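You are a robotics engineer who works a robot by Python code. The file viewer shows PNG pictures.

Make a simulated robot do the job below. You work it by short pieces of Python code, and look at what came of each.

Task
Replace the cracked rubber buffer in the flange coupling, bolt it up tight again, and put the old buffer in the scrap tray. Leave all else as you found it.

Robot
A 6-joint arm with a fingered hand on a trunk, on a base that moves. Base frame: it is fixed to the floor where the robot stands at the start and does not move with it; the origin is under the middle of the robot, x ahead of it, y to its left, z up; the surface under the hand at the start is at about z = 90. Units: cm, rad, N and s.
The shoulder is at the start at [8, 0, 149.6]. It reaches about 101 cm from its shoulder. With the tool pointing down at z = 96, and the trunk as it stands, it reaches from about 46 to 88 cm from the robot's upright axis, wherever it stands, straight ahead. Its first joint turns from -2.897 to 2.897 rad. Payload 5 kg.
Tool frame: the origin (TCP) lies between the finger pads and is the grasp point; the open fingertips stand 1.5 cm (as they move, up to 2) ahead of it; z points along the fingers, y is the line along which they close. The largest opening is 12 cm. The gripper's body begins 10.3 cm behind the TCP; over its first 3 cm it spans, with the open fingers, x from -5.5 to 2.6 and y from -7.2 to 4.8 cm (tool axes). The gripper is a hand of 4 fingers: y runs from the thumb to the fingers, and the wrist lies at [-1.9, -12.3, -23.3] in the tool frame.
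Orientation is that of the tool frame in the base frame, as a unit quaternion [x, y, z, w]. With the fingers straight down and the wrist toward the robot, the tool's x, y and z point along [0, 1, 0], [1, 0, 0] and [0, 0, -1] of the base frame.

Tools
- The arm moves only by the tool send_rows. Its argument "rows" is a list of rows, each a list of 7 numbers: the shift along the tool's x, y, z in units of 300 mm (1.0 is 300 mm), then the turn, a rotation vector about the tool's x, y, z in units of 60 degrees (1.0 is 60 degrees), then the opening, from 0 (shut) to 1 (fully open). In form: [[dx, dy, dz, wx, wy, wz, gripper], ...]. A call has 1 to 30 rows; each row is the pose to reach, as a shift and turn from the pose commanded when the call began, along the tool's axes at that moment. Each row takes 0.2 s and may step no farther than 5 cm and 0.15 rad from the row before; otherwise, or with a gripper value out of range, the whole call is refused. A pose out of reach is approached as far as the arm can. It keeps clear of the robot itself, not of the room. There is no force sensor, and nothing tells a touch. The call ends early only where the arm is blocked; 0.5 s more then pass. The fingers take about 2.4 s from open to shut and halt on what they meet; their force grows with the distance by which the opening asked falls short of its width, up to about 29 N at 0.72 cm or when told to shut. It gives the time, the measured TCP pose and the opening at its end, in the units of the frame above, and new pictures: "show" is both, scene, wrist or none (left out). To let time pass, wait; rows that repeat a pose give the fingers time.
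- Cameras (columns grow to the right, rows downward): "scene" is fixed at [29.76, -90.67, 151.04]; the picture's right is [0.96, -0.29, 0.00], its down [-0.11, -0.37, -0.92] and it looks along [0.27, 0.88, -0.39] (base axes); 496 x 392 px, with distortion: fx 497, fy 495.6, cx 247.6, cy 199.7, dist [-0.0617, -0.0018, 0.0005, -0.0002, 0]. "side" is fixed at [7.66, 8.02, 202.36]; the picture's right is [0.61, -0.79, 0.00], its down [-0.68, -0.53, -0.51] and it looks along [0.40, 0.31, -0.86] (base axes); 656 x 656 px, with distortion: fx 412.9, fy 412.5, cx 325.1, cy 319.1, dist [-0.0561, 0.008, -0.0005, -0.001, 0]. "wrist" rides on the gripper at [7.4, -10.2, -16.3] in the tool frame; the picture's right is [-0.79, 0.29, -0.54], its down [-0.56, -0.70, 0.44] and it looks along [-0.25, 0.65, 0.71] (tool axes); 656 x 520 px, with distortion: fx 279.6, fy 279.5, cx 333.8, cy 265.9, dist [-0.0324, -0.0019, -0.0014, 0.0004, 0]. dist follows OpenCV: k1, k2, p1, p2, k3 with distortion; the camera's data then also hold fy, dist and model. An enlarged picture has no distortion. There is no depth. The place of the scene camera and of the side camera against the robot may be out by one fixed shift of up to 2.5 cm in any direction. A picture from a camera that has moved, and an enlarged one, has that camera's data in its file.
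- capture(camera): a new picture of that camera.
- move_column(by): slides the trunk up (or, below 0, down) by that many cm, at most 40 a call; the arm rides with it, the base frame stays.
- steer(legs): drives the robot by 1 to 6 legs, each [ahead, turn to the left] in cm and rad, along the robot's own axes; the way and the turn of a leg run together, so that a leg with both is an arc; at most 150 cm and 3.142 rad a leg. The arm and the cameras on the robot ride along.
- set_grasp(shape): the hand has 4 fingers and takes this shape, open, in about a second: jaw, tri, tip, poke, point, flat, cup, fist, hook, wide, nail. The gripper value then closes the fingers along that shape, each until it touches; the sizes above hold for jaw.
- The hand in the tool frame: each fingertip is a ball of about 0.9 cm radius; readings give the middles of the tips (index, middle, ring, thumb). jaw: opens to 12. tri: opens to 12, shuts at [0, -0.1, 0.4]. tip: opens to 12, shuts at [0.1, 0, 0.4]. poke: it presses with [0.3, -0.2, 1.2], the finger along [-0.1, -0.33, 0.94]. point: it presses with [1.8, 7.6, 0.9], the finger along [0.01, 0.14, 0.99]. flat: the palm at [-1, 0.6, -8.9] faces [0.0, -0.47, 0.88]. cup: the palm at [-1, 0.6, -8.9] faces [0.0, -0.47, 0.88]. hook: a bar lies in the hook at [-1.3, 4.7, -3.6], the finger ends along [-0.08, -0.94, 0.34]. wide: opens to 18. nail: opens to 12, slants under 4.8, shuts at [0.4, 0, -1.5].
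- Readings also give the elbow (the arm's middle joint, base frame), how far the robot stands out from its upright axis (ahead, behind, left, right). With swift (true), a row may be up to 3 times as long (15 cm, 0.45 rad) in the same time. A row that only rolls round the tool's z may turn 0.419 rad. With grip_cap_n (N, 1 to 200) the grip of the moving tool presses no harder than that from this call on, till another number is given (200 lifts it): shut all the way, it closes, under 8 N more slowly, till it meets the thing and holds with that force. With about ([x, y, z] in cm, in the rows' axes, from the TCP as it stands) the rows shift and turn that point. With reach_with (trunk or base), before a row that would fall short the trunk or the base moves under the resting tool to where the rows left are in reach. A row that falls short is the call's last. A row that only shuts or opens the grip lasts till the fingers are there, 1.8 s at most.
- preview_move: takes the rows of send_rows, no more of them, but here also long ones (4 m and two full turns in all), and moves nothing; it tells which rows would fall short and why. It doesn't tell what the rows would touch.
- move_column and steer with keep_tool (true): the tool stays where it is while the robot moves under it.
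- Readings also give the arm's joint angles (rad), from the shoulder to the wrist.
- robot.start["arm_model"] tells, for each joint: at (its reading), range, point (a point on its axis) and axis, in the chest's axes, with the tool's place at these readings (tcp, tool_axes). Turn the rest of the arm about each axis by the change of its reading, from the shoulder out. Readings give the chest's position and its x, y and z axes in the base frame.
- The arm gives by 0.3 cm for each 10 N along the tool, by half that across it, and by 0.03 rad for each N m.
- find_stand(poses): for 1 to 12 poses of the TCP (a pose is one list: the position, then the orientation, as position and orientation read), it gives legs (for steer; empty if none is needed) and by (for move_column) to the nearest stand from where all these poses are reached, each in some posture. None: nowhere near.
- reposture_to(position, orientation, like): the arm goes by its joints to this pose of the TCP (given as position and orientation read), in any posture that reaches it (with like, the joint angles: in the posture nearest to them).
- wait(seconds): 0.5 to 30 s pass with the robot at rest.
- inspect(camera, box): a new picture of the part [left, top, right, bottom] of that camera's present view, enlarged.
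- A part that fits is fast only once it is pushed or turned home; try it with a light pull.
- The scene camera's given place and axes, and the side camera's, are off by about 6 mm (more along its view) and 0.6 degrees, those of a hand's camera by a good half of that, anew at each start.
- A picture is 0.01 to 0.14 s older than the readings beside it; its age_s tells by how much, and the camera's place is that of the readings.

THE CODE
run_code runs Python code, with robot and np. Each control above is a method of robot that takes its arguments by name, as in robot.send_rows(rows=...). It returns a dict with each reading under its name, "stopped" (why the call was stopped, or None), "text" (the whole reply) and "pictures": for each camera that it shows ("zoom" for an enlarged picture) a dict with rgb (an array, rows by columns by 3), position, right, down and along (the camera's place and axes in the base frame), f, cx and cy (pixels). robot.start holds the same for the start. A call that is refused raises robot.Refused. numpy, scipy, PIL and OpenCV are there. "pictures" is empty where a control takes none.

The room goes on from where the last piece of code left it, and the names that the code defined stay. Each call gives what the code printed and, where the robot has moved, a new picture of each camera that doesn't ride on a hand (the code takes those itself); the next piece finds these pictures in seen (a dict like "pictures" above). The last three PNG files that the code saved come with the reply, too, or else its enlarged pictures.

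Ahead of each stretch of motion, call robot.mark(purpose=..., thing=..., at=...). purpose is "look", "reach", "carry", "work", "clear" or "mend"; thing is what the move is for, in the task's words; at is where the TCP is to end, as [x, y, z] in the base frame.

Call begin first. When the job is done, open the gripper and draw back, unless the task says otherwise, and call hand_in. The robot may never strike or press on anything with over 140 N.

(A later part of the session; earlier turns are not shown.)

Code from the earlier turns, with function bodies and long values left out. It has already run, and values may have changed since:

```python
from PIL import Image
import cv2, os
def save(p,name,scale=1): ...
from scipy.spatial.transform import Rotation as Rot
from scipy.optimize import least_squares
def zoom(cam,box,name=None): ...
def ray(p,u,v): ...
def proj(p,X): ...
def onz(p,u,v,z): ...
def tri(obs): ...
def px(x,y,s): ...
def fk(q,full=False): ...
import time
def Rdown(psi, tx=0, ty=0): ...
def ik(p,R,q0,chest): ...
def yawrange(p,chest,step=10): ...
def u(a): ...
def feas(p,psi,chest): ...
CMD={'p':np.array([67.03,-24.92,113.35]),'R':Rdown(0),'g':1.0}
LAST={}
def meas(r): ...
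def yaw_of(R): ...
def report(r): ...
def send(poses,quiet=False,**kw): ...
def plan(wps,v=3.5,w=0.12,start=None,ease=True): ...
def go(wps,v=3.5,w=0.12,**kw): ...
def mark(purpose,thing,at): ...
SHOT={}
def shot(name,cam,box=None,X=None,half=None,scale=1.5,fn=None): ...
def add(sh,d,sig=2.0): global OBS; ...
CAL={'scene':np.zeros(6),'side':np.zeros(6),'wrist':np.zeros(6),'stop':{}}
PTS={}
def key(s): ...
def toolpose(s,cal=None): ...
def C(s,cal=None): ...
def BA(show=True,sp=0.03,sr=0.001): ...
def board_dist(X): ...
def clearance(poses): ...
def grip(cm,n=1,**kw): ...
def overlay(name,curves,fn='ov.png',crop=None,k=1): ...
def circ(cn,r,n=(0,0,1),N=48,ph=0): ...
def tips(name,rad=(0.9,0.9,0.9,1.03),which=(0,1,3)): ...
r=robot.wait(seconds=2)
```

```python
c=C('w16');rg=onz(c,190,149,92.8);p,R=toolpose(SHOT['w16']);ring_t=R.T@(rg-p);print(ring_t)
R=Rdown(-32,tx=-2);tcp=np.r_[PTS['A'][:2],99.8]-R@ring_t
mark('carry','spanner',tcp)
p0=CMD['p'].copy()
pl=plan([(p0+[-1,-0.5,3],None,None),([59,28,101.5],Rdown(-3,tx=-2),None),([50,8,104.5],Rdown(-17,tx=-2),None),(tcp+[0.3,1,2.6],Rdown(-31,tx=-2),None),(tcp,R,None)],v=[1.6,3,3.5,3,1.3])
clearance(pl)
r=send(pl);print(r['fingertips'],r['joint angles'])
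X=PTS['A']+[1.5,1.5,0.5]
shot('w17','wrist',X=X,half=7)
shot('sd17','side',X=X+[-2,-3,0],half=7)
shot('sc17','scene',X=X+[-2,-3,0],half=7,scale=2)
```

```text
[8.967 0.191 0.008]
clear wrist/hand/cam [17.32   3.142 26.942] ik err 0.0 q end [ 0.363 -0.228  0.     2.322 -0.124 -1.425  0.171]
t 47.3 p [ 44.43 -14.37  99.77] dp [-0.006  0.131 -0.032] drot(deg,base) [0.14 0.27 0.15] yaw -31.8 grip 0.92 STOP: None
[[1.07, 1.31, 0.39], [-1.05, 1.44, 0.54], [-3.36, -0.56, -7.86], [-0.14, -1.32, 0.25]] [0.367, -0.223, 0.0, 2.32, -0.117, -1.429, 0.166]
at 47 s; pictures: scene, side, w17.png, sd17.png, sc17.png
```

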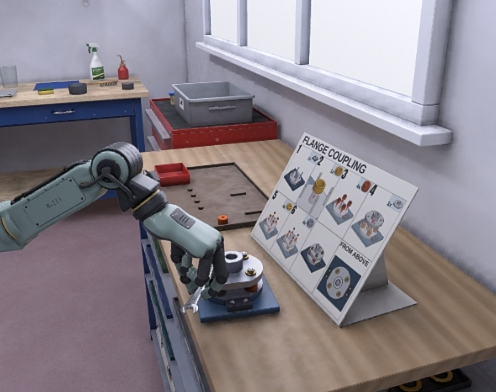

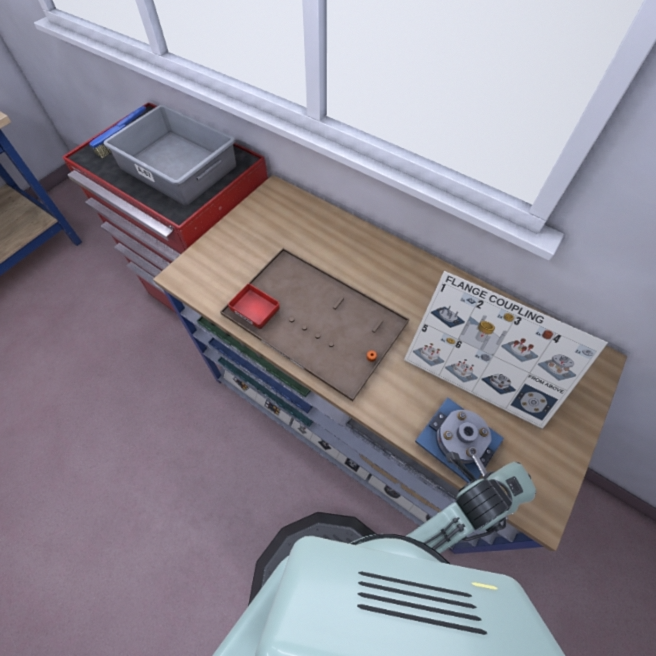

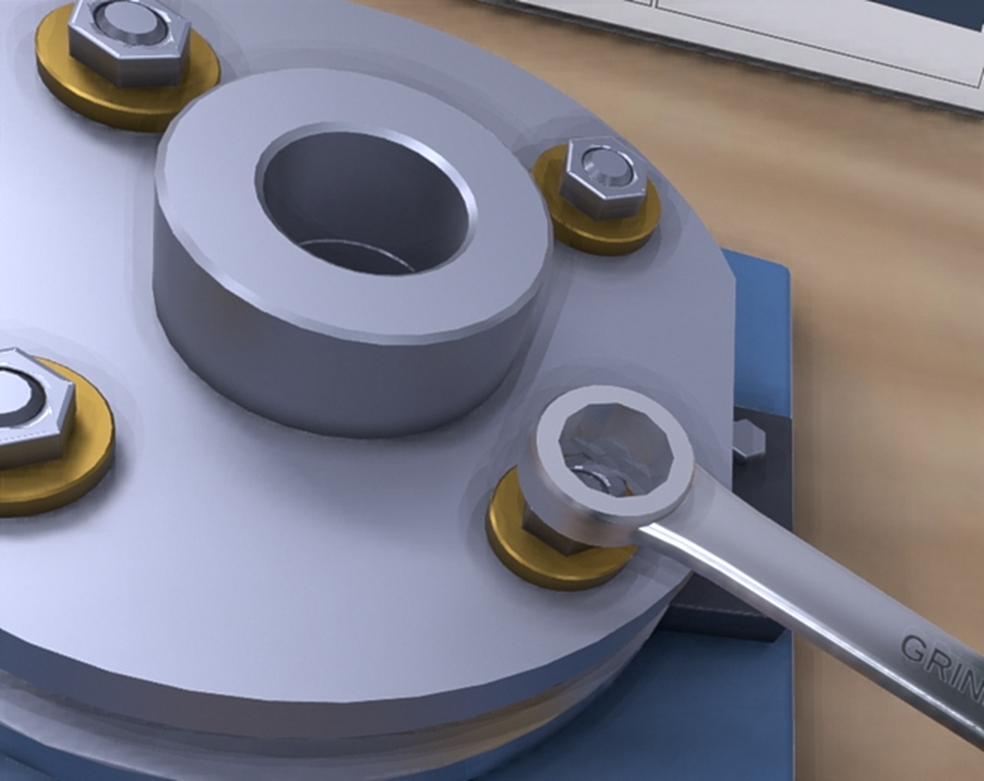

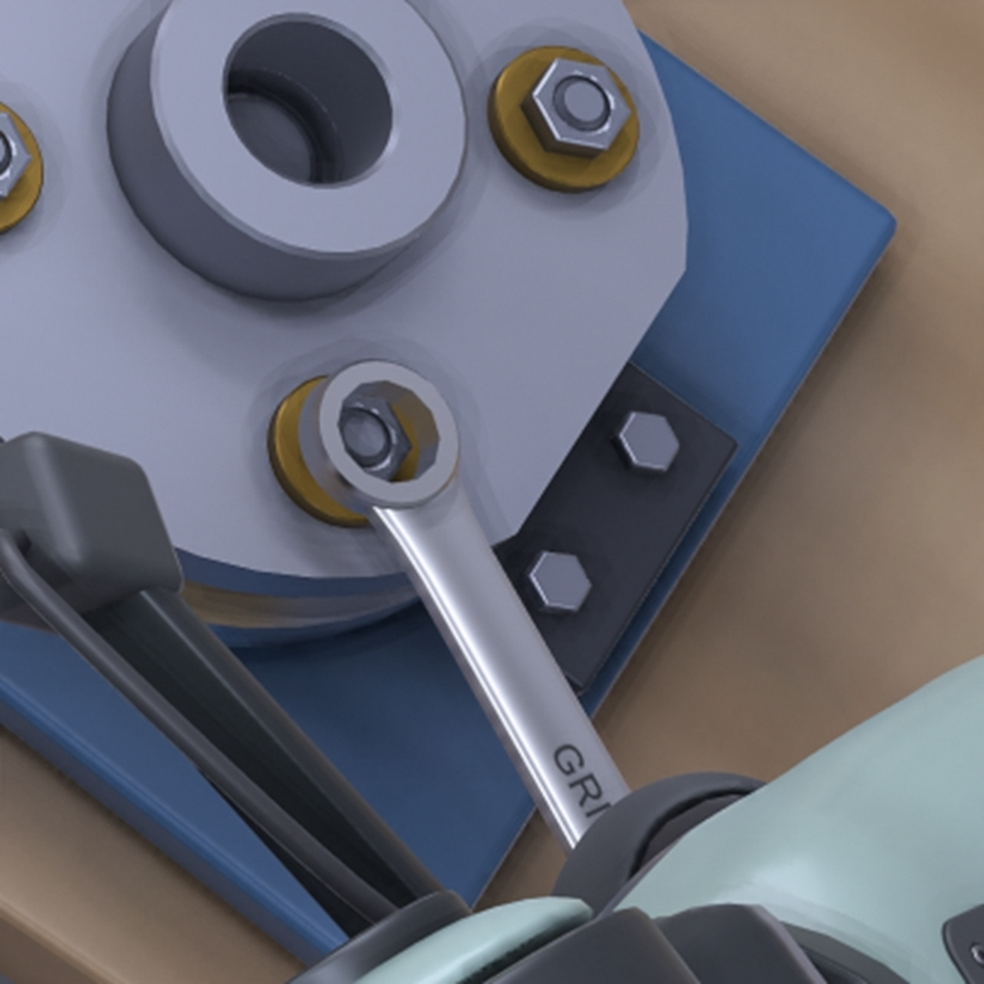

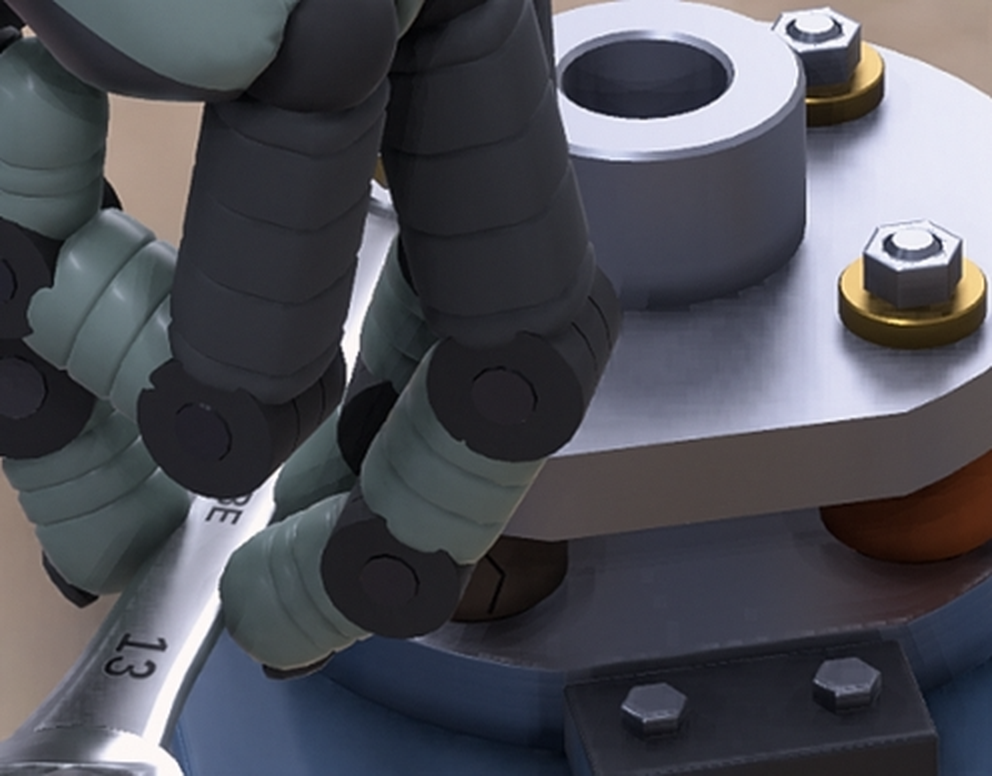

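```python
from scipy.ndimage import map_coordinates,gaussian_filter
def img_f(s):
    if 'flt' not in s: s['flt']=gaussian_filter(np.sqrt(s['rgb'].astype(np.float32)/255),(0.8,0.8,0))
    return s['flt']
def frame(n,ph=0):
    n=np.array(n,float);n/=np.linalg.norm(n);a=np.array([1.,0,0]);a-=n*(a@n);a/=np.linalg.norm(a);return a,np.cross(n,a),n
def c_pts(cn,r,n=(0,0,1),a0=0,a1=360,N=48):
    a,b,n=frame(n);t=np.radians(np.linspace(a0,a1,N,endpoint=False)+(a1-a0)/N/2)
    return np.array(cn)+r*(np.outer(np.cos(t),a)+np.outer(np.sin(t),b)),-np.outer(np.sin(t),a)+np.outer(np.cos(t),b)
def p_pts(cn,r,k,ph,n=(0,0,1),m=4,edges=None):
    a,b,n=frame(n);t=np.radians(ph+360/k*np.arange(k+1));V=np.array(cn)+r*(np.outer(np.cos(t),a)+np.outer(np.sin(t),b))
    P=[];T=[]
    for i in(range(k) if edges is None else edges):
        for f in np.linspace(.2,.8,m): P.append(V[i]+f*(V[i+1]-V[i]));T.append(V[i+1]-V[i])
    return np.array(P),np.array(T)
def l_pts(a,b,N=12):
    a=np.array(a);b=np.array(b);return a+np.outer(np.linspace(0,1,N),b-a),np.tile(b-a,(N,1))
def cat(L): return np.concatenate([l[0] for l in L]),np.concatenate([l[1] for l in L])
def find_edges(s,c,P,T,wcm):
    k=s['scale'];q=proj(c,P);T=T/np.linalg.norm(T,axis=1)[:,None];tq=proj(c,P+T*0.01)-q;tq/=np.linalg.norm(tq,axis=1)[:,None];nq=np.c_[-tq[:,1],tq[:,0]]
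    ppc=c['f']/((P-c['position'])@c['along']).mean();w=max(wcm*ppc,2.5*k)
    o=np.linspace(-w,w,41);I=img_f(s);prof=0
    for tt in(-1.5,0,1.5):
        xy=(q[:,None,:]+o[None,:,None]*nq[:,None,:]+tt*k*tq[:,None,:]+.5)/k-.5
        prof=prof+np.stack([map_coordinates(I[:,:,ch],[xy[...,1],xy[...,0]],order=1,mode='nearest') for ch in range(3)],-1)/3
    g=np.linalg.norm(np.gradient(prof,axis=1),axis=2)/(o[1]-o[0])*k
    j=np.argmax((g*np.exp(-.5*(o/w*1.1)**2))[:,2:-2],1)+2
    idx=np.arange(len(q));off=np.zeros(len(q))
    for i in idx:
        jj=j[i]
        while jj<38 and g[i,jj+1]>g[i,jj]: jj+=1
        while jj>2 and g[i,jj-1]>g[i,jj]: jj-=1
        m=g[i]>0.7*g[i,jj];a=b=jj
        while a>0 and m[a-1]:a-=1
        while b<40 and m[b+1]:b+=1
        ww=g[i,a:b+1]-0.7*g[i,jj];off[i]=(ww*o[a:b+1]).sum()/(ww.sum()+1e-9);j[i]=jj
    wt=np.clip(g[idx,j]/0.03,0,1)*((j>2)&(j<38))
    H,W=I.shape[:2];wt=wt*((q[:,0]>w)&(q[:,1]>w)&(q[:,0]<W*k-w)&(q[:,1]<H*k-w))
    return q+off[:,None]*nq,nq,wt,ppc
def efit(model,x0,sig,shots,ws=(0.12,0.07,0.04,0.03),cam=None,sg=0.012,extra=None):
    """model(x,shotname,cam)->(P,T); gaussian prior sig round x0"""
    x=np.array(x0,float);x0=x.copy();sig=np.array(sig,float);cam=cam or (lambda x,n:C(n))
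    for w in ws:
        E={}
        for n in shots:
            c=cam(x,n);P,T=model(x,n,c);E[n]=find_edges(SHOT[n],c,P,T,w)
        def res(x):
            r=[]
            for n in shots:
                c=cam(x,n);P,_=model(x,n,c);q,nq,wt,ppc=E[n];d=((proj(c,P)-q)*nq).sum(1)/ppc/sg
                sc=max(w/0.03,1);r.append(wt*np.sign(d)*sc*np.sqrt(np.log1p((d/sc)**2)+1e-12))
            r.append((x-x0)/sig)
            if extra: r.append(extra(x))
            return np.concatenate(r)
        s=least_squares(res,x,x_scale=np.minimum(sig,1),max_nfev=25);x=s.x
    sd_=np.sqrt(np.diag(np.linalg.inv(s.jac.T@s.jac)))
    return x,sd_
def show(name,P,fn,X=None,half=None,size=600):
    s=SHOT[name];c=C(s);k=s['scale'];q=(proj(c,P)+.5)/k-.5
    if X is None: cen=(q.min(0)+q.max(0))/2;h=(q.max(0)-q.min(0)).max()*.62
    else: cen=(proj(c,X)[0]+.5)/k-.5;h=half*s['f']/((X-c['position'])@c['along'])
    z=size/(2*h);M=np.array([[z,0,size/2-z*cen[0]],[0,z,size/2-z*cen[1]]])
    a=cv2.warpAffine(s['rgb'],M,(size,size),flags=cv2.INTER_CUBIC)
    for v in q@M[:,:2].T+M[:,2]: cv2.circle(a,(int(v[0]*16),int(v[1]*16)),22,(255,0,0),-1,cv2.LINE_AA,4)
    if fn: Image.fromarray(a).save(fn)
    return a
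def sheet(L,fn='ov.png'): Image.fromarray(np.concatenate(L,1)).save(fn)
def nrm(a,b): return np.array([np.radians(a),np.radians(b),1.])
# ring size from the earlier, well triangulated stops
def ring_m(x,n,c): return cat([p_pts(x[:3],x[6],12,x[5],nrm(x[3],x[4]),3),c_pts(x[:3],x[7],nrm(x[3],x[4]),N=36)])
for sh,x0 in((['w2r','w2','sc2','sd_sp'],[*PTS['ring'],0,0,1.7,.747,1.01]),(['w5','sc5'],[53.49,34.68,91.68,0,0,10,.747,1.01]),(['w6','sc6'],[53.53,34.22,93.7,0,0,11.5,.747,1.01])):
    x,sd_=efit(ring_m,x0,[.2,.2,.2,3,3,3,.02,.02],sh);print(sh,x,sd_)
sheet([show(n,ring_m(x,0,0)[0],None,size=450) for n in sh])
```

```text
['w2r', 'w2', 'sc2', 'sd_sp'] [53.552 35.725 91.524  0.878  0.259  1.793  0.743  1.021] [0.001 0.002 0.002 0.184 0.175 0.814 0.002 0.002]
['w5', 'sc5'] [53.464 34.849 91.487  0.9    0.794 10.927  0.746  1.027] [0.002 0.003 0.003 0.22  0.218 1.077 0.002 0.002]
['w6', 'sc6'] [53.532 34.259 93.672  1.006  0.487 12.135  0.749  1.022] [0.002 0.004 0.005 0.37  0.286 1.154 0.003 0.003]
at 47 s; pictures: ov.png
```

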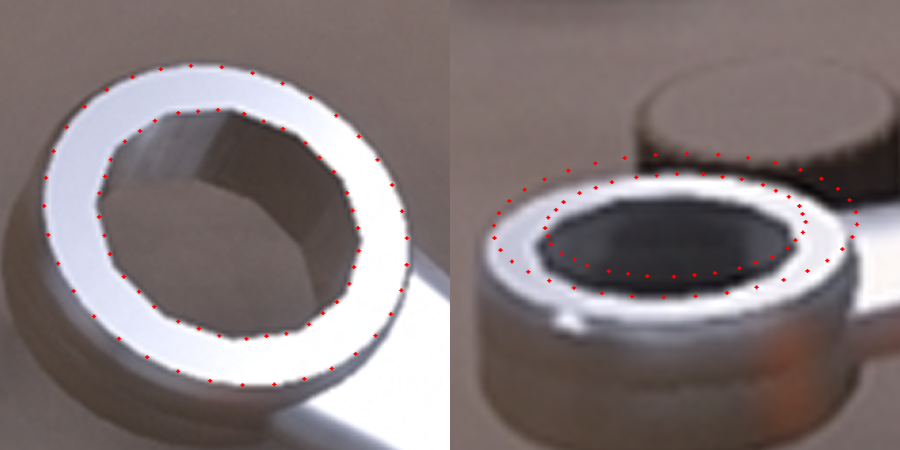

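```python
add('w17',{'B':(607,161),'C':(133,14),'D':(6,391),'hub':(367,194),'flat2':(735,277),'cb1':(746,436)})
add('sd17',{'A':(363,436),'B':(585,100),'hub':(309,98),'cb1':(650,441),'cb2':(561,579),'flat2':(686,270),'flat1':(517,539)})
add('sc17',{'B':(912,238),'C':(816,21),'hub':(643,73),'cb1':(847,675),'cb2':(654,700),'flat2':(908,411)})
BA(show=False,sp=0.06,sr=0.0015)
for k in('scene','side','wrist'): print(k,CAL[k][:3],np.degrees(CAL[k][3:]))
for k in 'ABCD':print(k,PTS[k])
print(PTS['hub'],PTS['flat1'],PTS['flat2'])
cen=np.mean([PTS[k] for k in 'ABCD'],0)
MK=['cx','cy','th','Rs','zs','zn','zw','zf','zb','rb','rw','Rf','rn','rs']+['a'+k for k in 'ABCD']+['w'+k+a for k in 'ABCD' for a in 'xy']
M0=dict(cx=cen[0],cy=cen[1],th=-3.6,Rs=4.71,zs=cen[2],zn=cen[2]-.1,zw=cen[2]-.78,zf=cen[2]-1.2,zb=PTS['hub'][2]-.07,rb=1.08,rw=1.15,Rf=6.5,rn=.745,rs=.29,aA=58,aB=53,aC=54,aD=57)
for k in MK: M0.setdefault(k,0.)
MS=dict(zip(MK,[.1,.1,1,.05,.1,.1,.1,.1,.1,.1,.1,.1,.01,.05,4,4,4,4]+[.03]*8))
ANG={'A':-135,'B':-45,'C':45,'D':135}
def stud(M,k,z=None): return np.array([M['cx'],M['cy'],M['zs'] if z is None else z])+M['Rs']*u(M['th']+ANG[k])
VIS={}
def az(c,X): d=c['position']-X;return np.degrees(np.arctan2(d[1],d[0]))
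def hidden(c,P,occ):
    o=c['position'];h=np.zeros(len(P),bool)
    for (cn,r,z0,z1) in occ:
        for z in np.linspace(z0,z1,7):
            t=(z-P[:,2])/(o[2]-P[:,2]);Q=P+t[:,None]*(o-P)
            h|=(t>0.0008)&(np.linalg.norm(Q[:,:2]-np.array(cn)[:2],axis=1)<r)
    return h
def cpl_curves(M,n,c,nuts='ABCD',washers='ABCD',flange=True):
    if n not in VIS: VIS[n]={'az':{k:az(c,stud(M,k)) for k in 'ABCD'},'hz':az(c,np.array([M['cx'],M['cy'],0])),'occ':[]}
    V=VIS[n];L=[];o=np.array([M['cx'],M['cy'],0])
    if flange:
        L+=[c_pts(o+[0,0,M['zf']],M['Rf'],a0=M['th']+a,a1=M['th']+a+116,N=26) for a in(-58,122)]
        L.append(c_pts(o+[0,0,M['zb']],M['rb'],a0=V['hz']+100,a1=V['hz']+260,N=12) if SHOT[n]['cam']=='scene' else c_pts(o+[0,0,M['zb']],M['rb'],N=30))
    for k in 'ABCD':
        a=V['az'][k];w=np.array([M['w'+k+'x'],M['w'+k+'y'],0])
        if k in washers: L+=[c_pts(stud(M,k,M['zw']-.02)+w,M['rw'],a0=a+105,a1=a+255,N=12),c_pts(stud(M,k,M['zf']+.02)+w,M['rw'],a0=a-75,a1=a+75,N=12)]
        if k in nuts:
            if k not in V: V[k]=[i for i in range(6) if np.cos(np.radians(M['a'+k]+30+60*i-a))<-.15],[i for i in range(6) if np.cos(np.radians(M['a'+k]+30+60*i-a))>.15]
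            L+=[p_pts(stud(M,k,M['zn']-.04),M['rn'],6,M['a'+k],edges=V[k][0]),p_pts(stud(M,k,M['zw']+.03),M['rn'],6,M['a'+k],edges=V[k][1])]
            L.append(c_pts(stud(M,k),M['rs'],N=12))
    P,T=cat(L);kk=(nuts,washers,flange,len(P))
    if kk not in V:
        occ=V['occ']+([(o,2.3,M['zb']+.12,M['zb']+.15)] if 0 else [])
        h=hidden(c,P,occ)
        if flange: h|=hidden(c,P,[(o,2.32,M['zf'],M['zb']+.1)])&(np.linalg.norm(P[:,:2]-o[:2],axis=1)>2.4)
        for k in nuts: h|=hidden(c,P,[(stud(M,k),.8,M['zw'],M['zn'])])&(np.linalg.norm(P[:,:2]-stud(M,k)[:2],axis=1)>.85)
        for k in washers: h|=hidden(c,P,[(stud(M,k),1.2,M['zf'],M['zw'])])&(np.linalg.norm(P[:,:2]-stud(M,k)[:2],axis=1)>1.3)
        q=proj(c,P);H,W=np.array(SHOT[n]['rgb'].shape[:2])*SHOT[n]['scale'];h|=(q[:,0]<5)|(q[:,1]<5)|(q[:,0]>W-5)|(q[:,1]>H-5)
        V[kk]=~h
    return P[V[kk]],T[V[kk]]
def Cd(n,d):
    s=SHOT[n]
    if s['cam']!='wrist': return C(n)
    cal=dict(CAL);cal['stop']={key(s):d};return C(s,cal)
sh=['sd0','sc0','w1','w17'];VIS.clear()
cpl_curves(M0,'w17',C('w17'));VIS['w17']={'az':VIS['w17']['az'],'hz':VIS['w17']['hz'],'occ':[(PTS['A']+.0,1.25,98.7,99.7)]+[(PTS['A']+d*u(-122),.9,99,99.5) for d in(1,2,3)]}
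n0=len(MK);ws=['w1','w17']
x0=np.r_[[M0[k] for k in MK],np.concatenate([CAL['stop'][key(SHOT[n])] for n in ws])]
t0=time.time()
x,sd_=efit(lambda x,n,c:cpl_curves(dict(zip(MK,x)),n,c),x0,[MS[k] for k in MK]+([.06]*3+[.002]*3)*2,sh,ws=(.1,.06,.04),cam=lambda x,n:Cd(n,x[n0+6*ws.index(n):][:6]) if n in ws else C(n))
MOD=dict(zip(MK,x));print(time.time()-t0,{k:round(float(v),3) for k,v in MOD.items()},x[n0:])
for i,n in enumerate(ws): CAL['stop'][key(SHOT[n])]=x[n0+6*i:][:6]
for n,f in(('sc0','a.png'),('w17','b.png'),('sd0','c.png')): show(n,cpl_curves(MOD,n,C(n))[0],f,size=900,X=np.array([MOD['cx'],MOD['cy'],97.5]),half=6.3)
```

```text
scene [ 1.324  0.162 -1.018] [-0.135  0.422  0.22 ]
side [ 1.161 -0.552 -0.902] [ 0.232 -0.066 -0.437]
wrist [-0.36  0.13  0.25] [ 0.147 -0.243 -0.065]
A [49.356 -7.007 97.948]
B [56.031 -7.398 97.917]
C [56.455 -0.767 97.907]
D [49.775 -0.386 97.929]
[52.913 -3.857 99.269] [49.932 -9.727 96.728] [ 55.162 -10.03   96.667]
8.324665069580078 {'cx': 52.9, 'cy': -3.904, 'th': -3.483, 'Rs': 4.704, 'zs': 97.946, 'zn': 97.829, 'zw': 97.161, 'zf': 96.697, 'zb': 99.289, 'rb': 1.105, 'rw': 1.095, 'Rf': 6.499, 'rn': 0.745, 'rs': 0.3, 'aA': 56.12, 'aB': 56.561, 'aC': 56.726, 'aD': 56.813, 'wAx': 0.01, 'wAy': -0.001, 'wBx': 0.007, 'wBy': -0.001, 'wCx': 0.011, 'wCy': 0.0, 'wDx': 0.012, 'wDy': 0.004} [-0.034 -0.045 -0.056  0.001 -0.001  0.001  0.09  -0.02  -0.095  0.002 -0.003  0.001]
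at 47 s; pictures: a.png, b.png, c.png
```

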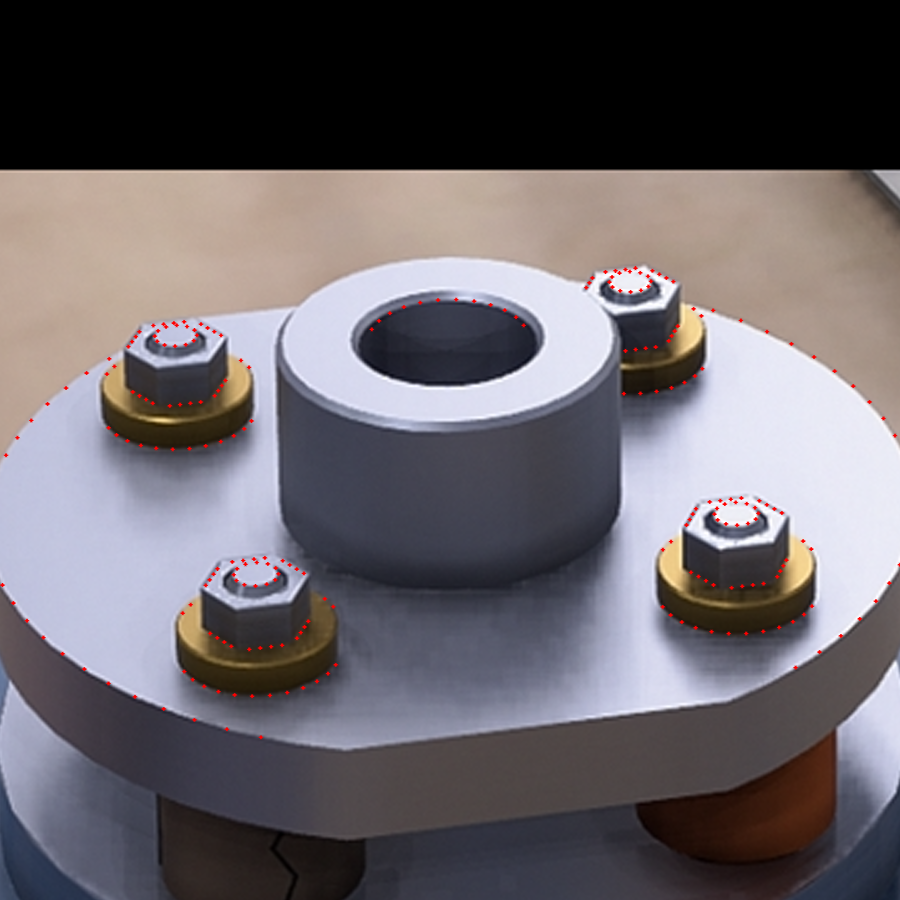

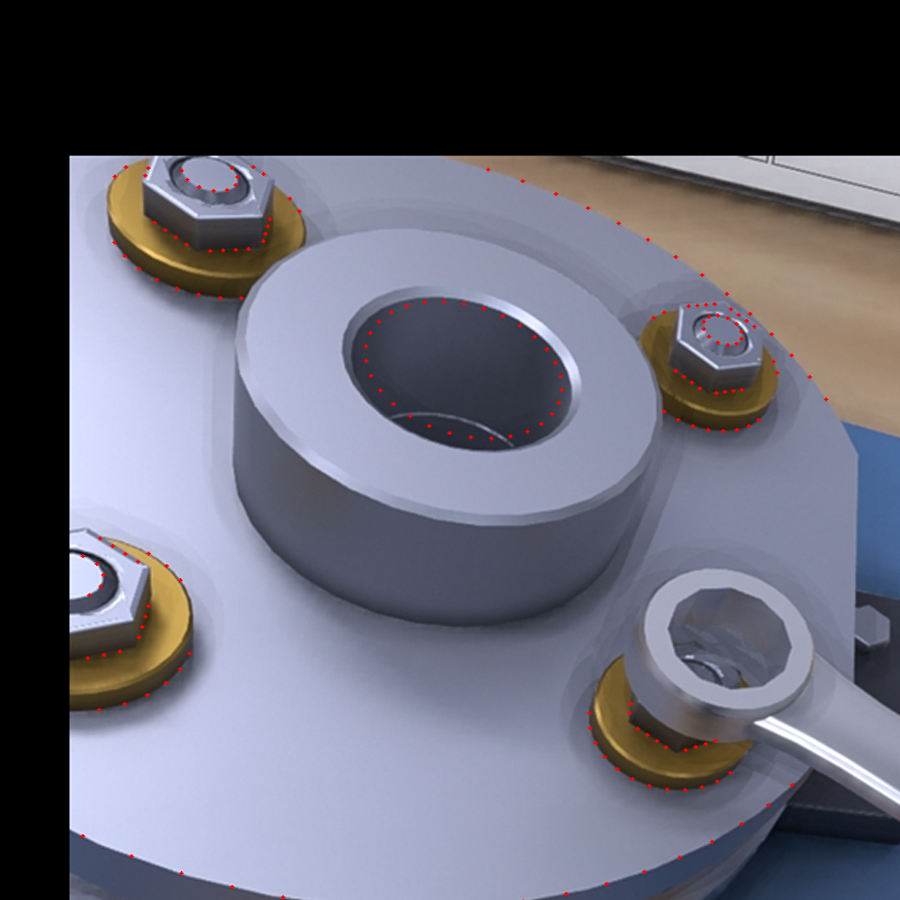

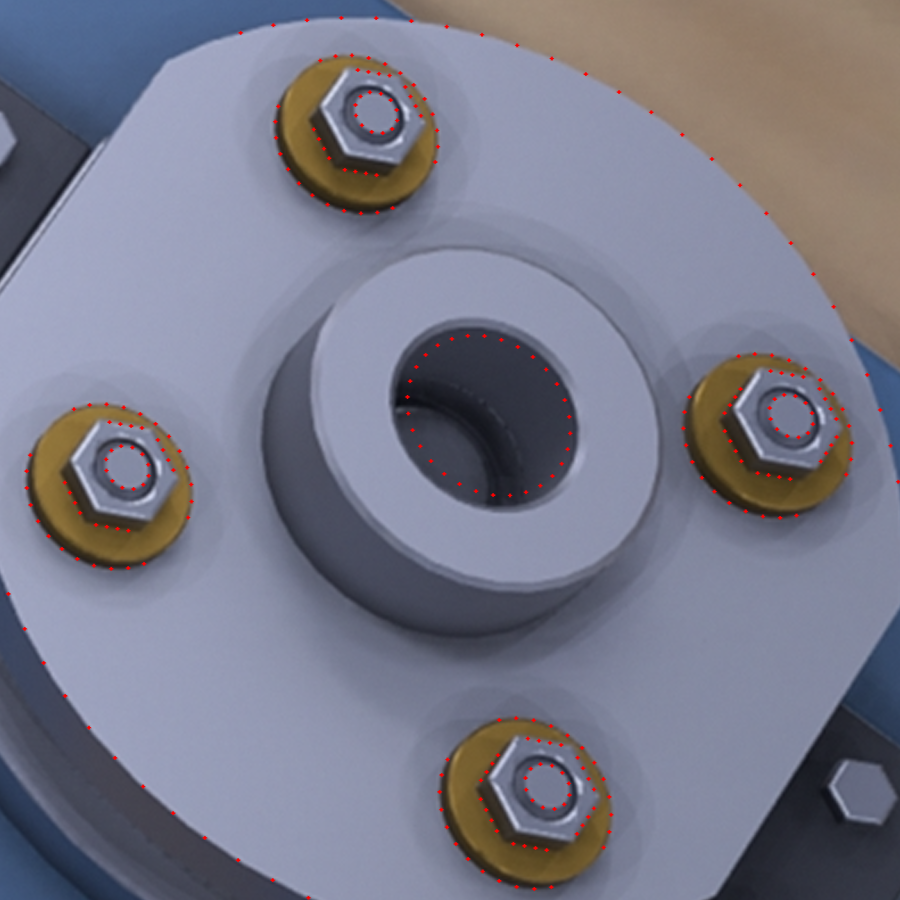

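```python
MOD.update(rb=1.25,zb=99.17)
x0=np.r_[[MOD[k] for k in MK],np.concatenate([CAL['stop'][key(SHOT[n])] for n in ws])]
x,sd_=efit(lambda x,n,c:cpl_curves(dict(zip(MK,x)),n,c),x0,[MS[k] for k in MK]+([.06]*3+[.002]*3)*2,sh,ws=(.07,.04),cam=lambda x,n:Cd(n,x[n0+6*ws.index(n):][:6]) if n in ws else C(n))
MOD=dict(zip(MK,x));print({k:round(float(v),3) for k,v in MOD.items()},x[n0:])
for i,n in enumerate(ws): CAL['stop'][key(SHOT[n])]=x[n0+6*i:][:6]
c=C('sc0');o=np.array([MOD['cx'],MOD['cy'],98.3])
for a in(316,591):
    oo,d=ray(c,a,200);n_=np.cross(d,[0,0,1]);n_/=np.linalg.norm(n_);print('hub r',abs((o-oo)@n_))
shot('w17r','wrist',X=stud(MOD,'A')+[0,0,1],half=2.6)
rg=onz(C('w17'),615,450,99.6);print(rg,onz(C('sd17'),390,433,99.6))
for shs in(['w17r'],['w17r','sd17']):
    x,sd_=efit(ring_m,[*rg,0,0,58,.746,1.023],[.5,.5,.5,5,5,5,.0005,.0005],shs,ws=(.1,.06,.04,.03));print(shs,x,sd_)
print('A',stud(MOD,'A'))
E,e=tri([(C('sd17'),570,765),(C('w17'),916,653)]);print('G',E,e)
sheet([show(n,ring_m(x,0,0)[0],None,size=500) for n in shs])
```

```text
{'cx': 52.899, 'cy': -3.903, 'th': -3.481, 'Rs': 4.704, 'zs': 97.949, 'zn': 97.829, 'zw': 97.161, 'zf': 96.698, 'zb': 99.19, 'rb': 1.246, 'rw': 1.095, 'Rf': 6.499, 'rn': 0.745, 'rs': 0.301, 'aA': 56.104, 'aB': 56.733, 'aC': 56.83, 'aD': 56.736, 'wAx': 0.01, 'wAy': -0.002, 'wBx': 0.008, 'wBy': -0.001, 'wCx': 0.013, 'wCy': -0.0, 'wDx': 0.013, 'wDy': 0.003} [-0.035 -0.053 -0.059  0.002 -0.001  0.001  0.098 -0.029 -0.128  0.003 -0.005  0.001]
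hub r 2.3796986402462554
hub r 2.40295218381087
[49.126 -7.081 99.6  ] [48.995 -7.073 99.6  ]
['w17r'] [ 48.846  -6.999 100.06   -0.344  -0.905  59.579   0.746   1.023] [0.031 0.012 0.049 0.457 0.454 1.549 0.    0.   ]
['w17r', 'sd17'] [ 48.788  -6.971 100.154   0.473  -1.186  59.977   0.746   1.023] [0.007 0.003 0.013 0.274 0.365 0.972 0.    0.   ]
A [49.377 -7.021 97.949]
G [ 46.235 -11.258  99.774] [0.0, 0.0]
at 47 s; pictures: w17r.png, ov.png
```

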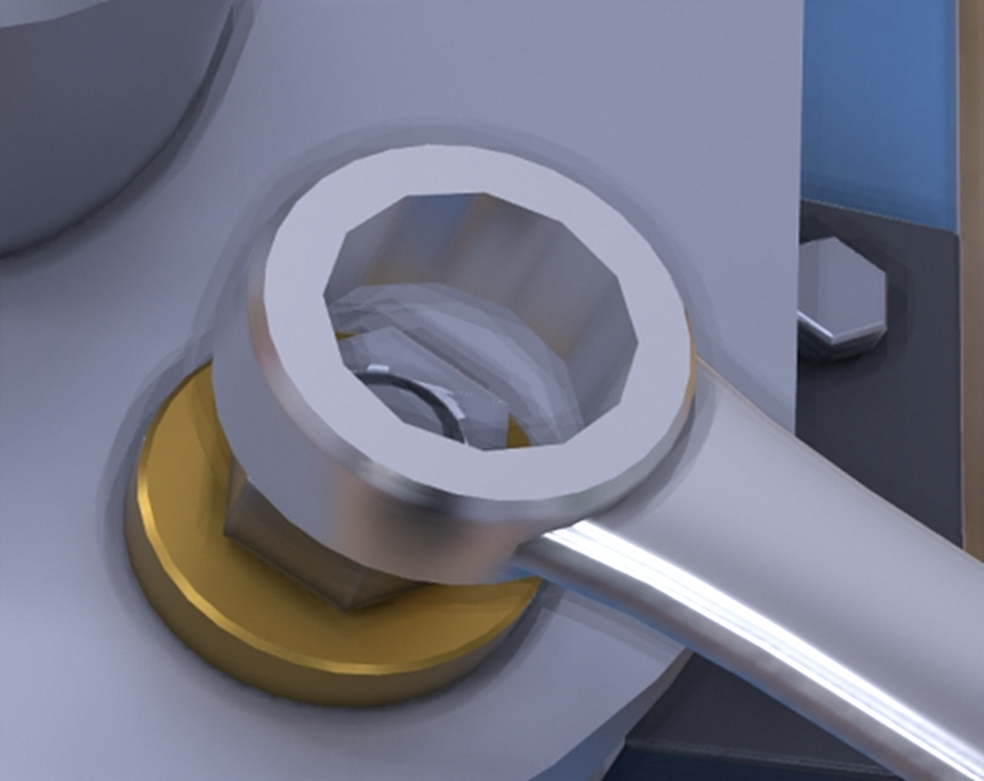

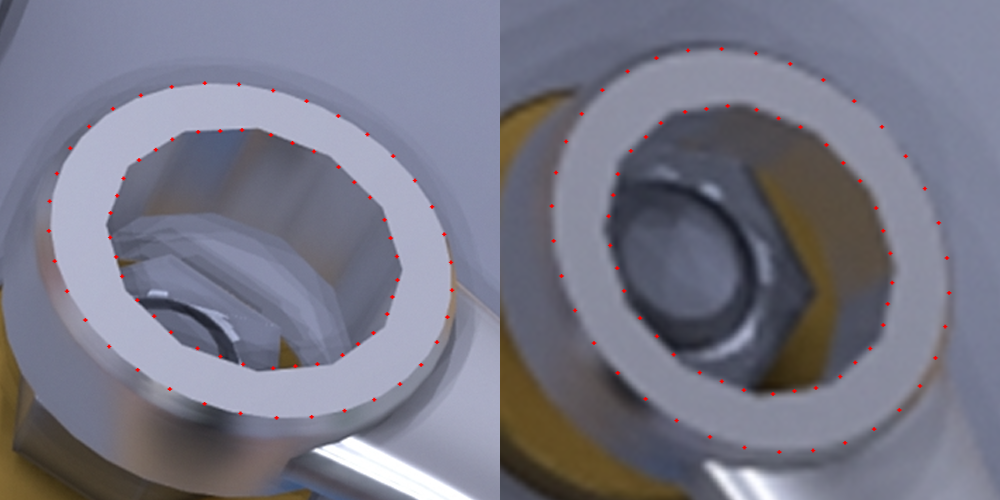

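```python
def corr(Xn,Xd,dyaw=0,n=None):
    Rc=Rot.from_euler('z',dyaw,degrees=True).as_matrix()
    if n is not None:
        n=np.array(n)/np.linalg.norm(n);Rc=Rc@Rot.from_rotvec(np.cross(n,[0,0,1])).as_matrix()
    return np.array(Xd)+Rc@(CMD['p']-np.array(Xn)),Rc@CMD['R']
def refine_stop(n,occ=(),nuts='ABCD',washers='ABCD',flange=True,M=None,ws=(.15,.08,.04)):
    s=SHOT[n];M=M or MOD;k=key(s)
    if k not in CAL['stop']:
        p,R=meas(s['r']);CAL['stop'][k]=np.r_[(s['cmd']['p']-p)*.4+[0.03,0,-.07],0,0,0]
    VIS.pop(n,None);c=C(n);VIS[n]={'az':{q:az(c,stud(M,q)) for q in 'ABCD'},'hz':az(c,np.array([M['cx'],M['cy'],0])),'occ':list(occ)}
    x,sd_=efit(lambda x,n,c:cpl_curves(M,n,c,nuts,washers,flange),CAL['stop'][k],[.08]*3+[.004]*3,[n],ws=ws,cam=lambda x,n:Cd(n,x))
    CAL['stop'][k]=x;return x
RINGH=0.845
def ring_pose(tag,guess,ph,nuts='ABCD',side=True,view=True):
    """pictures of the ring over the coupling -> ring top centre, tilt, phase"""
    g=np.array(guess);o=np.array([MOD['cx'],MOD['cy'],97.5])
    shot('w'+tag,'wrist',X=(o+g)/2,half=7.5,fn='t');shot('r'+tag,'wrist',X=g-[0,0,.5],half=2.4,fn='t');shot('s'+tag,'side',X=g,half=4,fn='t')
    phi=yaw_of(CMD['R'])-90
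    occ=[(g,1.25,g[2]-.9,g[2])]+[(g+d*u(phi),.9,g[2]-.7,g[2]-.2) for d in np.arange(1,12,.8)]
    d=refine_stop('w'+tag,occ,nuts=nuts)
    x,_=efit(ring_m,[*g,0,0,ph,.746,1.023],[.3,.3,.3,4,4,6,.0005,.0005],['r'+tag],ws=(.2,.12,.06,.03))
    x1=x.copy();shs=['r'+tag]+(['s'+tag] if side else [])
    if side: x,_=efit(ring_m,x,[.3,.3,.3,4,4,6,.0005,.0005],shs,ws=(.08,.05,.03))
    print('stop',d,'\nring(w)',x1[:6],'\nring   ',x[:6])
    if view: sheet([show('w'+tag,cpl_curves(MOD,'w'+tag,C('w'+tag),nuts)[0],None,size=480)]+[show(n,ring_m(x,0,0)[0],None,X=x[:3]-[0,0,.4],half=1.9,size=480) for n in ['r'+tag,'s'+tag]])
    os.remove('t.png')
    return x
A=stud(MOD,'A')
Xd=np.r_[A[:2],97.97+RINGH]
p,R=corr([48.81,-6.98,100.12],Xd,-3.0,nrm(0.1,-1.1))
mark('work','nut',p)
r=go([(p+[0,0,.6],R,None),(p,R,None)],v=[.5,.3])
xr=ring_pose('18',Xd,56.5,nuts='BCD');print('off',xr[:3]-Xd)
```

```text
t 48.5 p [ 44.59 -14.28  98.54] dp [-0.026  0.027 -0.094] drot(deg,base) [-0.08 -0.05  0.17] yaw -34.8 grip 0.92 STOP: None
stop [ 0.06  -0.062 -0.043  0.001 -0.003 -0.002] 
ring(w) [49.377 -7.044 98.677 -0.562  0.463 56.694] 
ring    [49.344 -7.022 98.735  0.141  0.325 56.631]
off [-0.034 -0.001 -0.08 ]
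at 49 s; pictures: scene, side, ov.png
```

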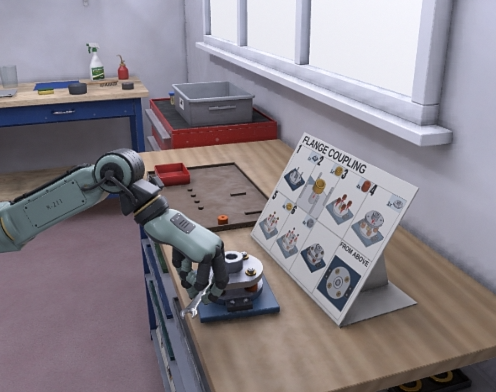

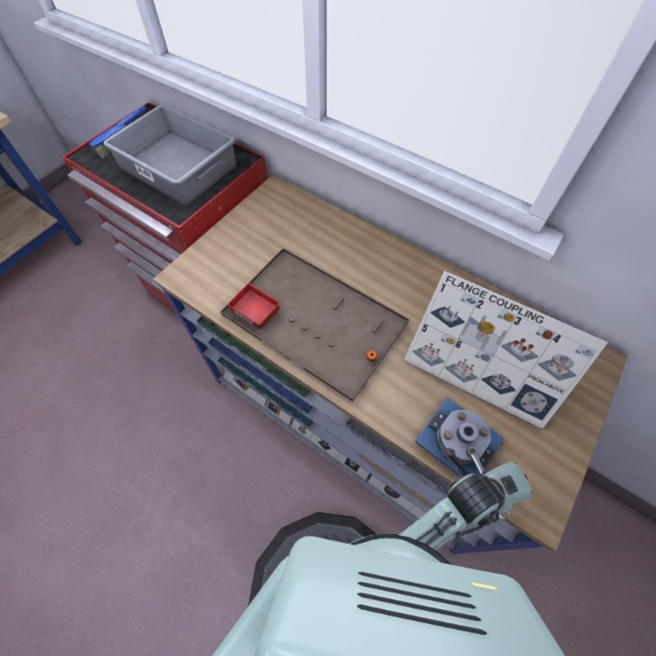

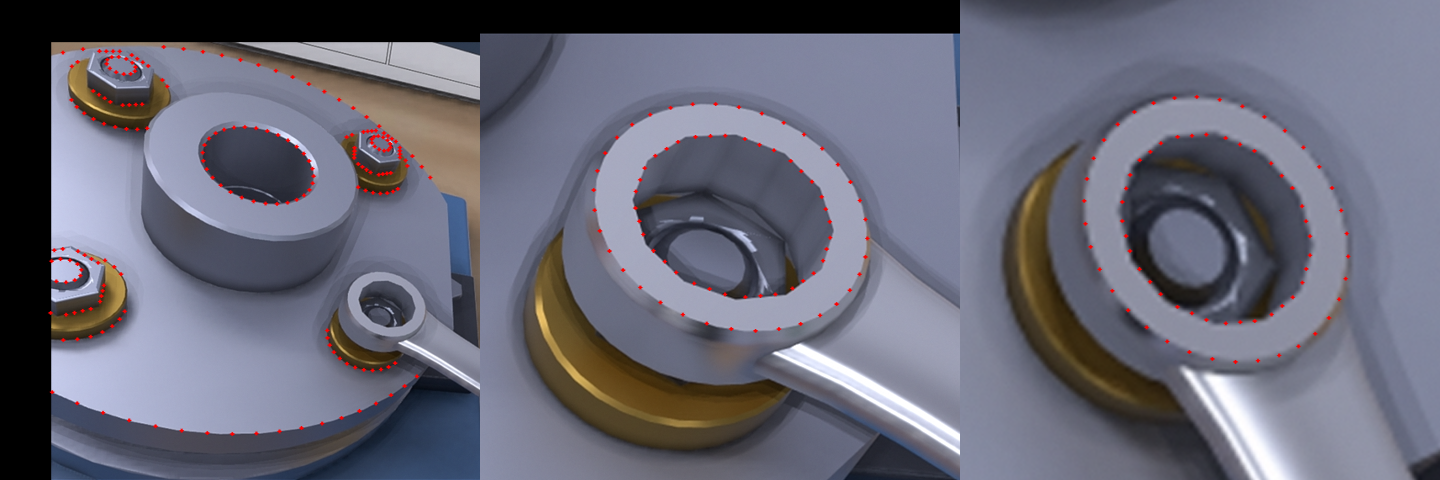

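```python
p=CMD['p']+[0.015,0.01,-0.45]
mark('work','nut',p)
r=go([(p,None,None)],v=.15)
xr=ring_pose('19',[A[0],A[1],98.4],56.5,nuts='BCD');print('off',xr[:3]-A)
```

```text
t 49.7 p [ 44.64 -14.25  98.1 ] dp [ 0.009  0.047 -0.084] drot(deg,base) [-0.08 -0.05  0.17] yaw -34.8 grip 0.92 STOP: None
stop [ 0.064 -0.073 -0.034  0.001 -0.005 -0.001] 
ring(w) [49.412 -7.058 98.273 -0.656  0.267 57.046] 
ring    [49.394 -7.042 98.309 -0.097  0.242 57.308]
off [ 0.016 -0.021  0.36 ]
at 50 s; pictures: scene, side, ov.png
```

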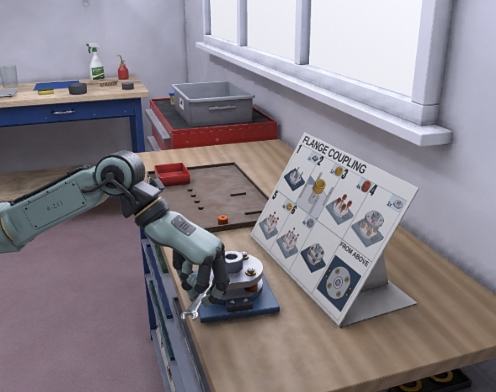

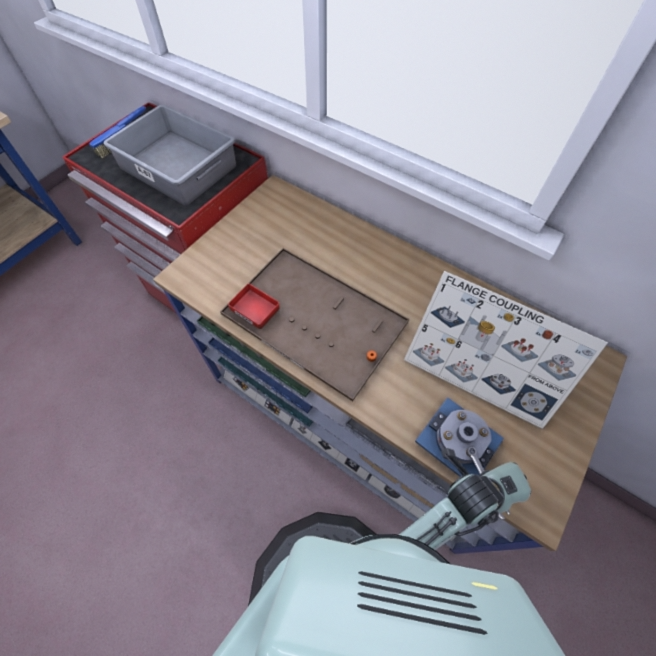

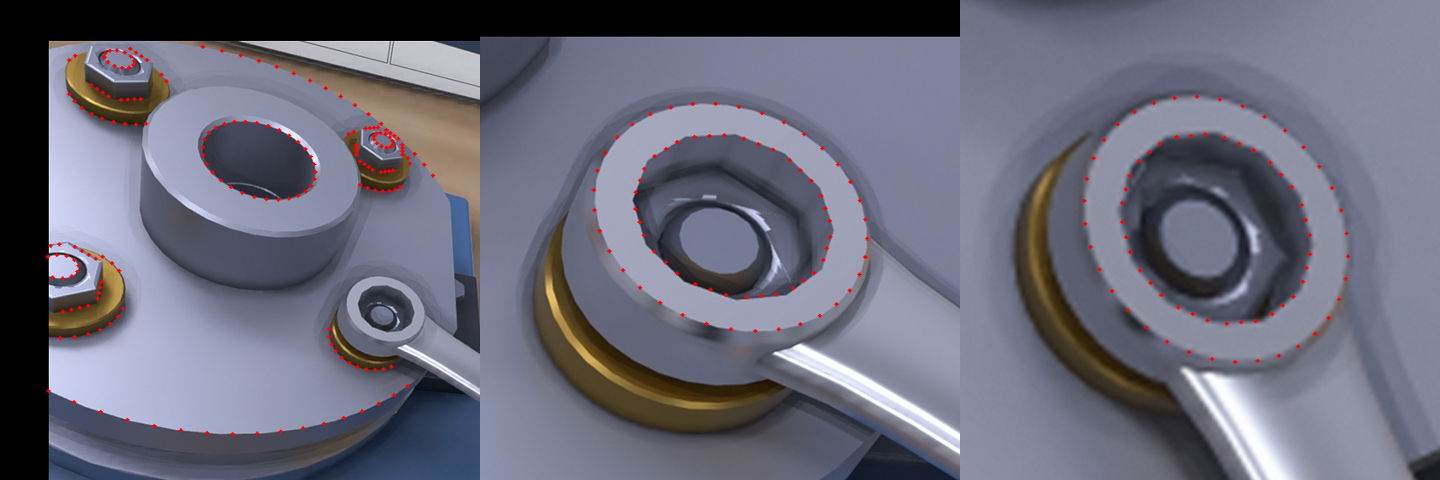

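```python
def swing(axis,deg,step=1.5,dz=0,**kw):
    n=max(2,int(np.ceil(abs(deg)/step)));p0,R0_=CMD['p'].copy(),CMD['R'].copy();ax=np.r_[axis[:2],0];L=[]
    for i in range(1,n+1):
        Rz=Rot.from_euler('z',deg*i/n,degrees=True).as_matrix();L.append((ax+Rz@(p0-ax)+[0,0,dz*i/n],Rz@R0_,CMD['g']))
    return send(L,**kw)
def handle_dir(name,rg,phi,L0=2.6,L1=5.2):
    def m(x,n,c):
        o=np.array(rg)-[0,0,.42]
        return cat([l_pts(o+L0*u(x[0])+s*x[1]*u(x[0]+90),o+L1*u(x[0])+s*x[1]*u(x[0]+90),14) for s in(-1,1)])
    best=None
    x,sd_=efit(m,[phi,.58],[5,.03],[name],ws=(.3,.15,.06,.03));return x
def look_sp(tag,S,phi):
    g=np.r_[S[:2],98.03]
    shot('s'+tag,'side',X=g+2*u(phi),half=4.5,fn='t');shot('r'+tag,'wrist',X=g,half=2.2,fn='t');shot('h'+tag,'wrist',X=g+5.5*u(phi),half=7.5,fn='t');os.remove('t.png')
    x,_=efit(ring_m,[*g,0,0,phi+180,.746,1.023],[.1,.1,.02,4,4,8,.0005,.0005],['s'+tag],ws=(.12,.06,.03))
    h=handle_dir('s'+tag,x[:3],phi);print('ring',x[:6],'handle dir %.1f (%.2f)'%tuple(h),'hand-90 %.1f'%(yaw_of(CMD['R'])-90),LAST['r']['fingertips'])
    sheet([show('s'+tag,g[None],None,X=g,half=1.6,size=420),show('r'+tag,g[None],None,X=g,half=1.7,size=420),cv2.resize(SHOT['h'+tag]['rgb'],(529,420))])
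    return h[0]
print('before',handle_dir('s19',xr[:3],-124,2.4,3.6))
mark('work','nut',CMD['p']+[0.8,-0.5,-0.25])
r=go([(CMD['p']+[0,0,-0.25],None,None)],v=.15)
r=swing(A,6)
look_sp('20',A,-119)
```

```text
before [-122.169    0.6  ]
t 50.5 p [ 44.52 -14.29  97.92] dp [-0.111  0.007 -0.014] drot(deg,base) [-0.08 -0.05  0.17] yaw -34.8 grip 0.86 STOP: None
t 51.8 p [ 45.37 -14.83  97.88] dp [-0.047 -0.076 -0.054] drot(deg,base) [-0.02  0.02  0.07] yaw -28.9 grip 0.86 STOP: None
ring [49.414 -7.039 98.029  0.711 -1.163 63.775] handle dir -116.8 (0.60) hand-90 -119.0 [[1.14, 1.3, 0.47], [-1.18, 1.44, 0.48], [-3.36, -0.56, -7.86], [-0.08, -1.36, 0.34]]
at 52 s; pictures: scene, side, ov.png
```

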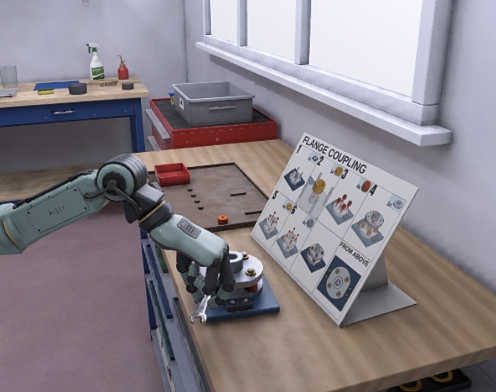

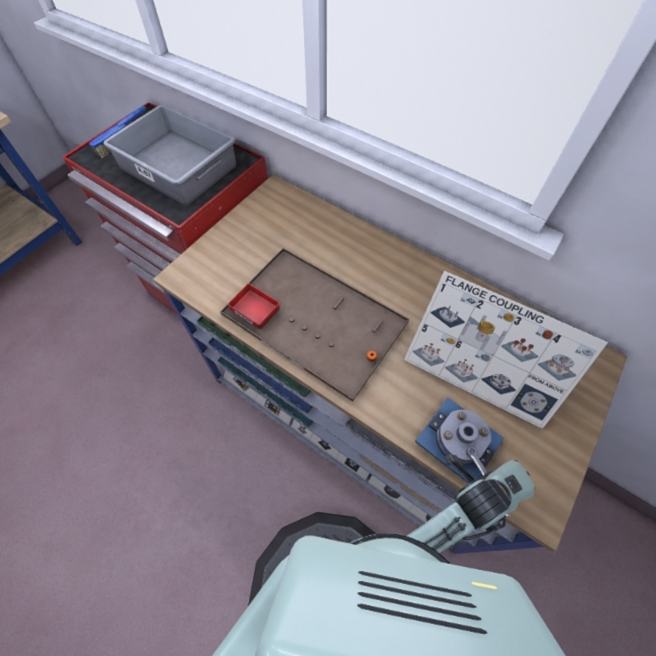

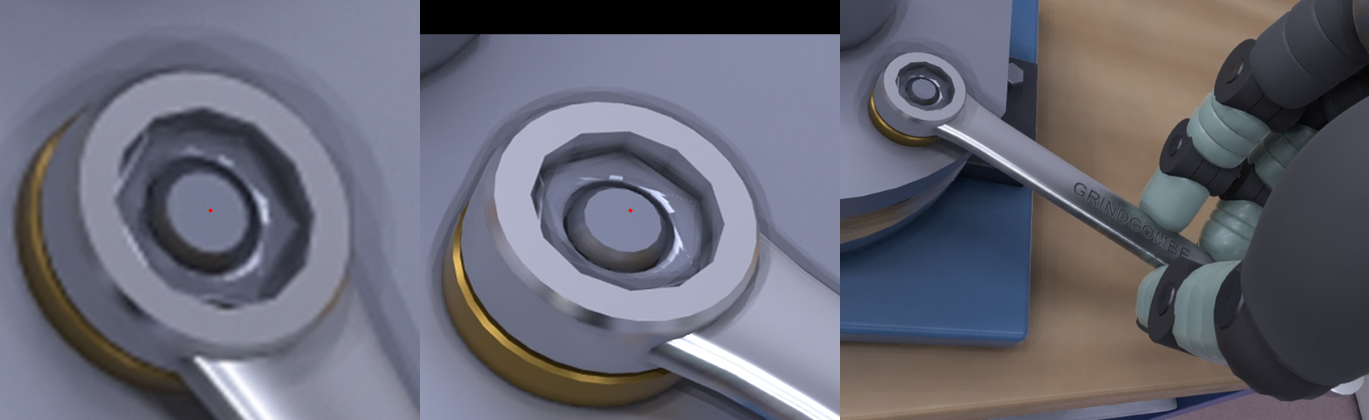

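```python
def nut_angle(name,S,z,far=True,rn=.745,c=None):
    s=SHOT[name];c=c or C(name);I=img_f(s);k=s['scale'];a0=az(c,np.r_[S[:2],z]);sc=[]
    angs=np.arange(0,60,.5)
    for a in angs:
        v=[]
        for d in(-.02,.02):
            P,T=p_pts(np.r_[S[:2],z],rn+d,6,a,m=8);q=(proj(c,P)+.5)/k-.5
            v.append(np.stack([map_coordinates(I[:,:,ch],[q[:,1],q[:,0]],order=1) for ch in range(3)],-1))
        g=np.linalg.norm(v[0]-v[1],axis=1);dirn=np.degrees(np.arctan2(P[:,1]-S[1],P[:,0]-S[0]))
        w=np.clip(-np.cos(np.radians(dirn-a0))+.2,0,1) if far else np.ones(len(g))
        sc.append((np.minimum(g,.12)*w).sum()/w.sum())
    sc=np.array(sc);return float(angs[sc.argmax()]),round(float(sc.max()/np.median(sc)),2)
print(nut_angle('sd0',A,97.79),nut_angle('s20',A,97.79))
mark('work','nut',CMD['p']+[0.85,-0.4,0])
r=swing(A,6)
look_sp('21',A,-111);print(nut_angle('s21',A,97.79))
```

```text
(57.0, 1.34) (0.5, 1.2)
t 52.9 p [ 46.12 -15.09  97.88] dp [-0.127  0.035 -0.054] drot(deg,base) [-0.02  0.17 -0.27] yaw -23.2 grip 0.86 STOP: None
ring [49.412 -7.041 98.029  0.674 -1.536 68.268] handle dir -111.5 (0.60) hand-90 -113.0 [[1.14, 1.3, 0.47], [-1.18, 1.44, 0.48], [-3.36, -0.56, -7.86], [-0.08, -1.36, 0.34]]
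(6.5, 1.29)
at 53 s; pictures: scene, side, ov.png
```

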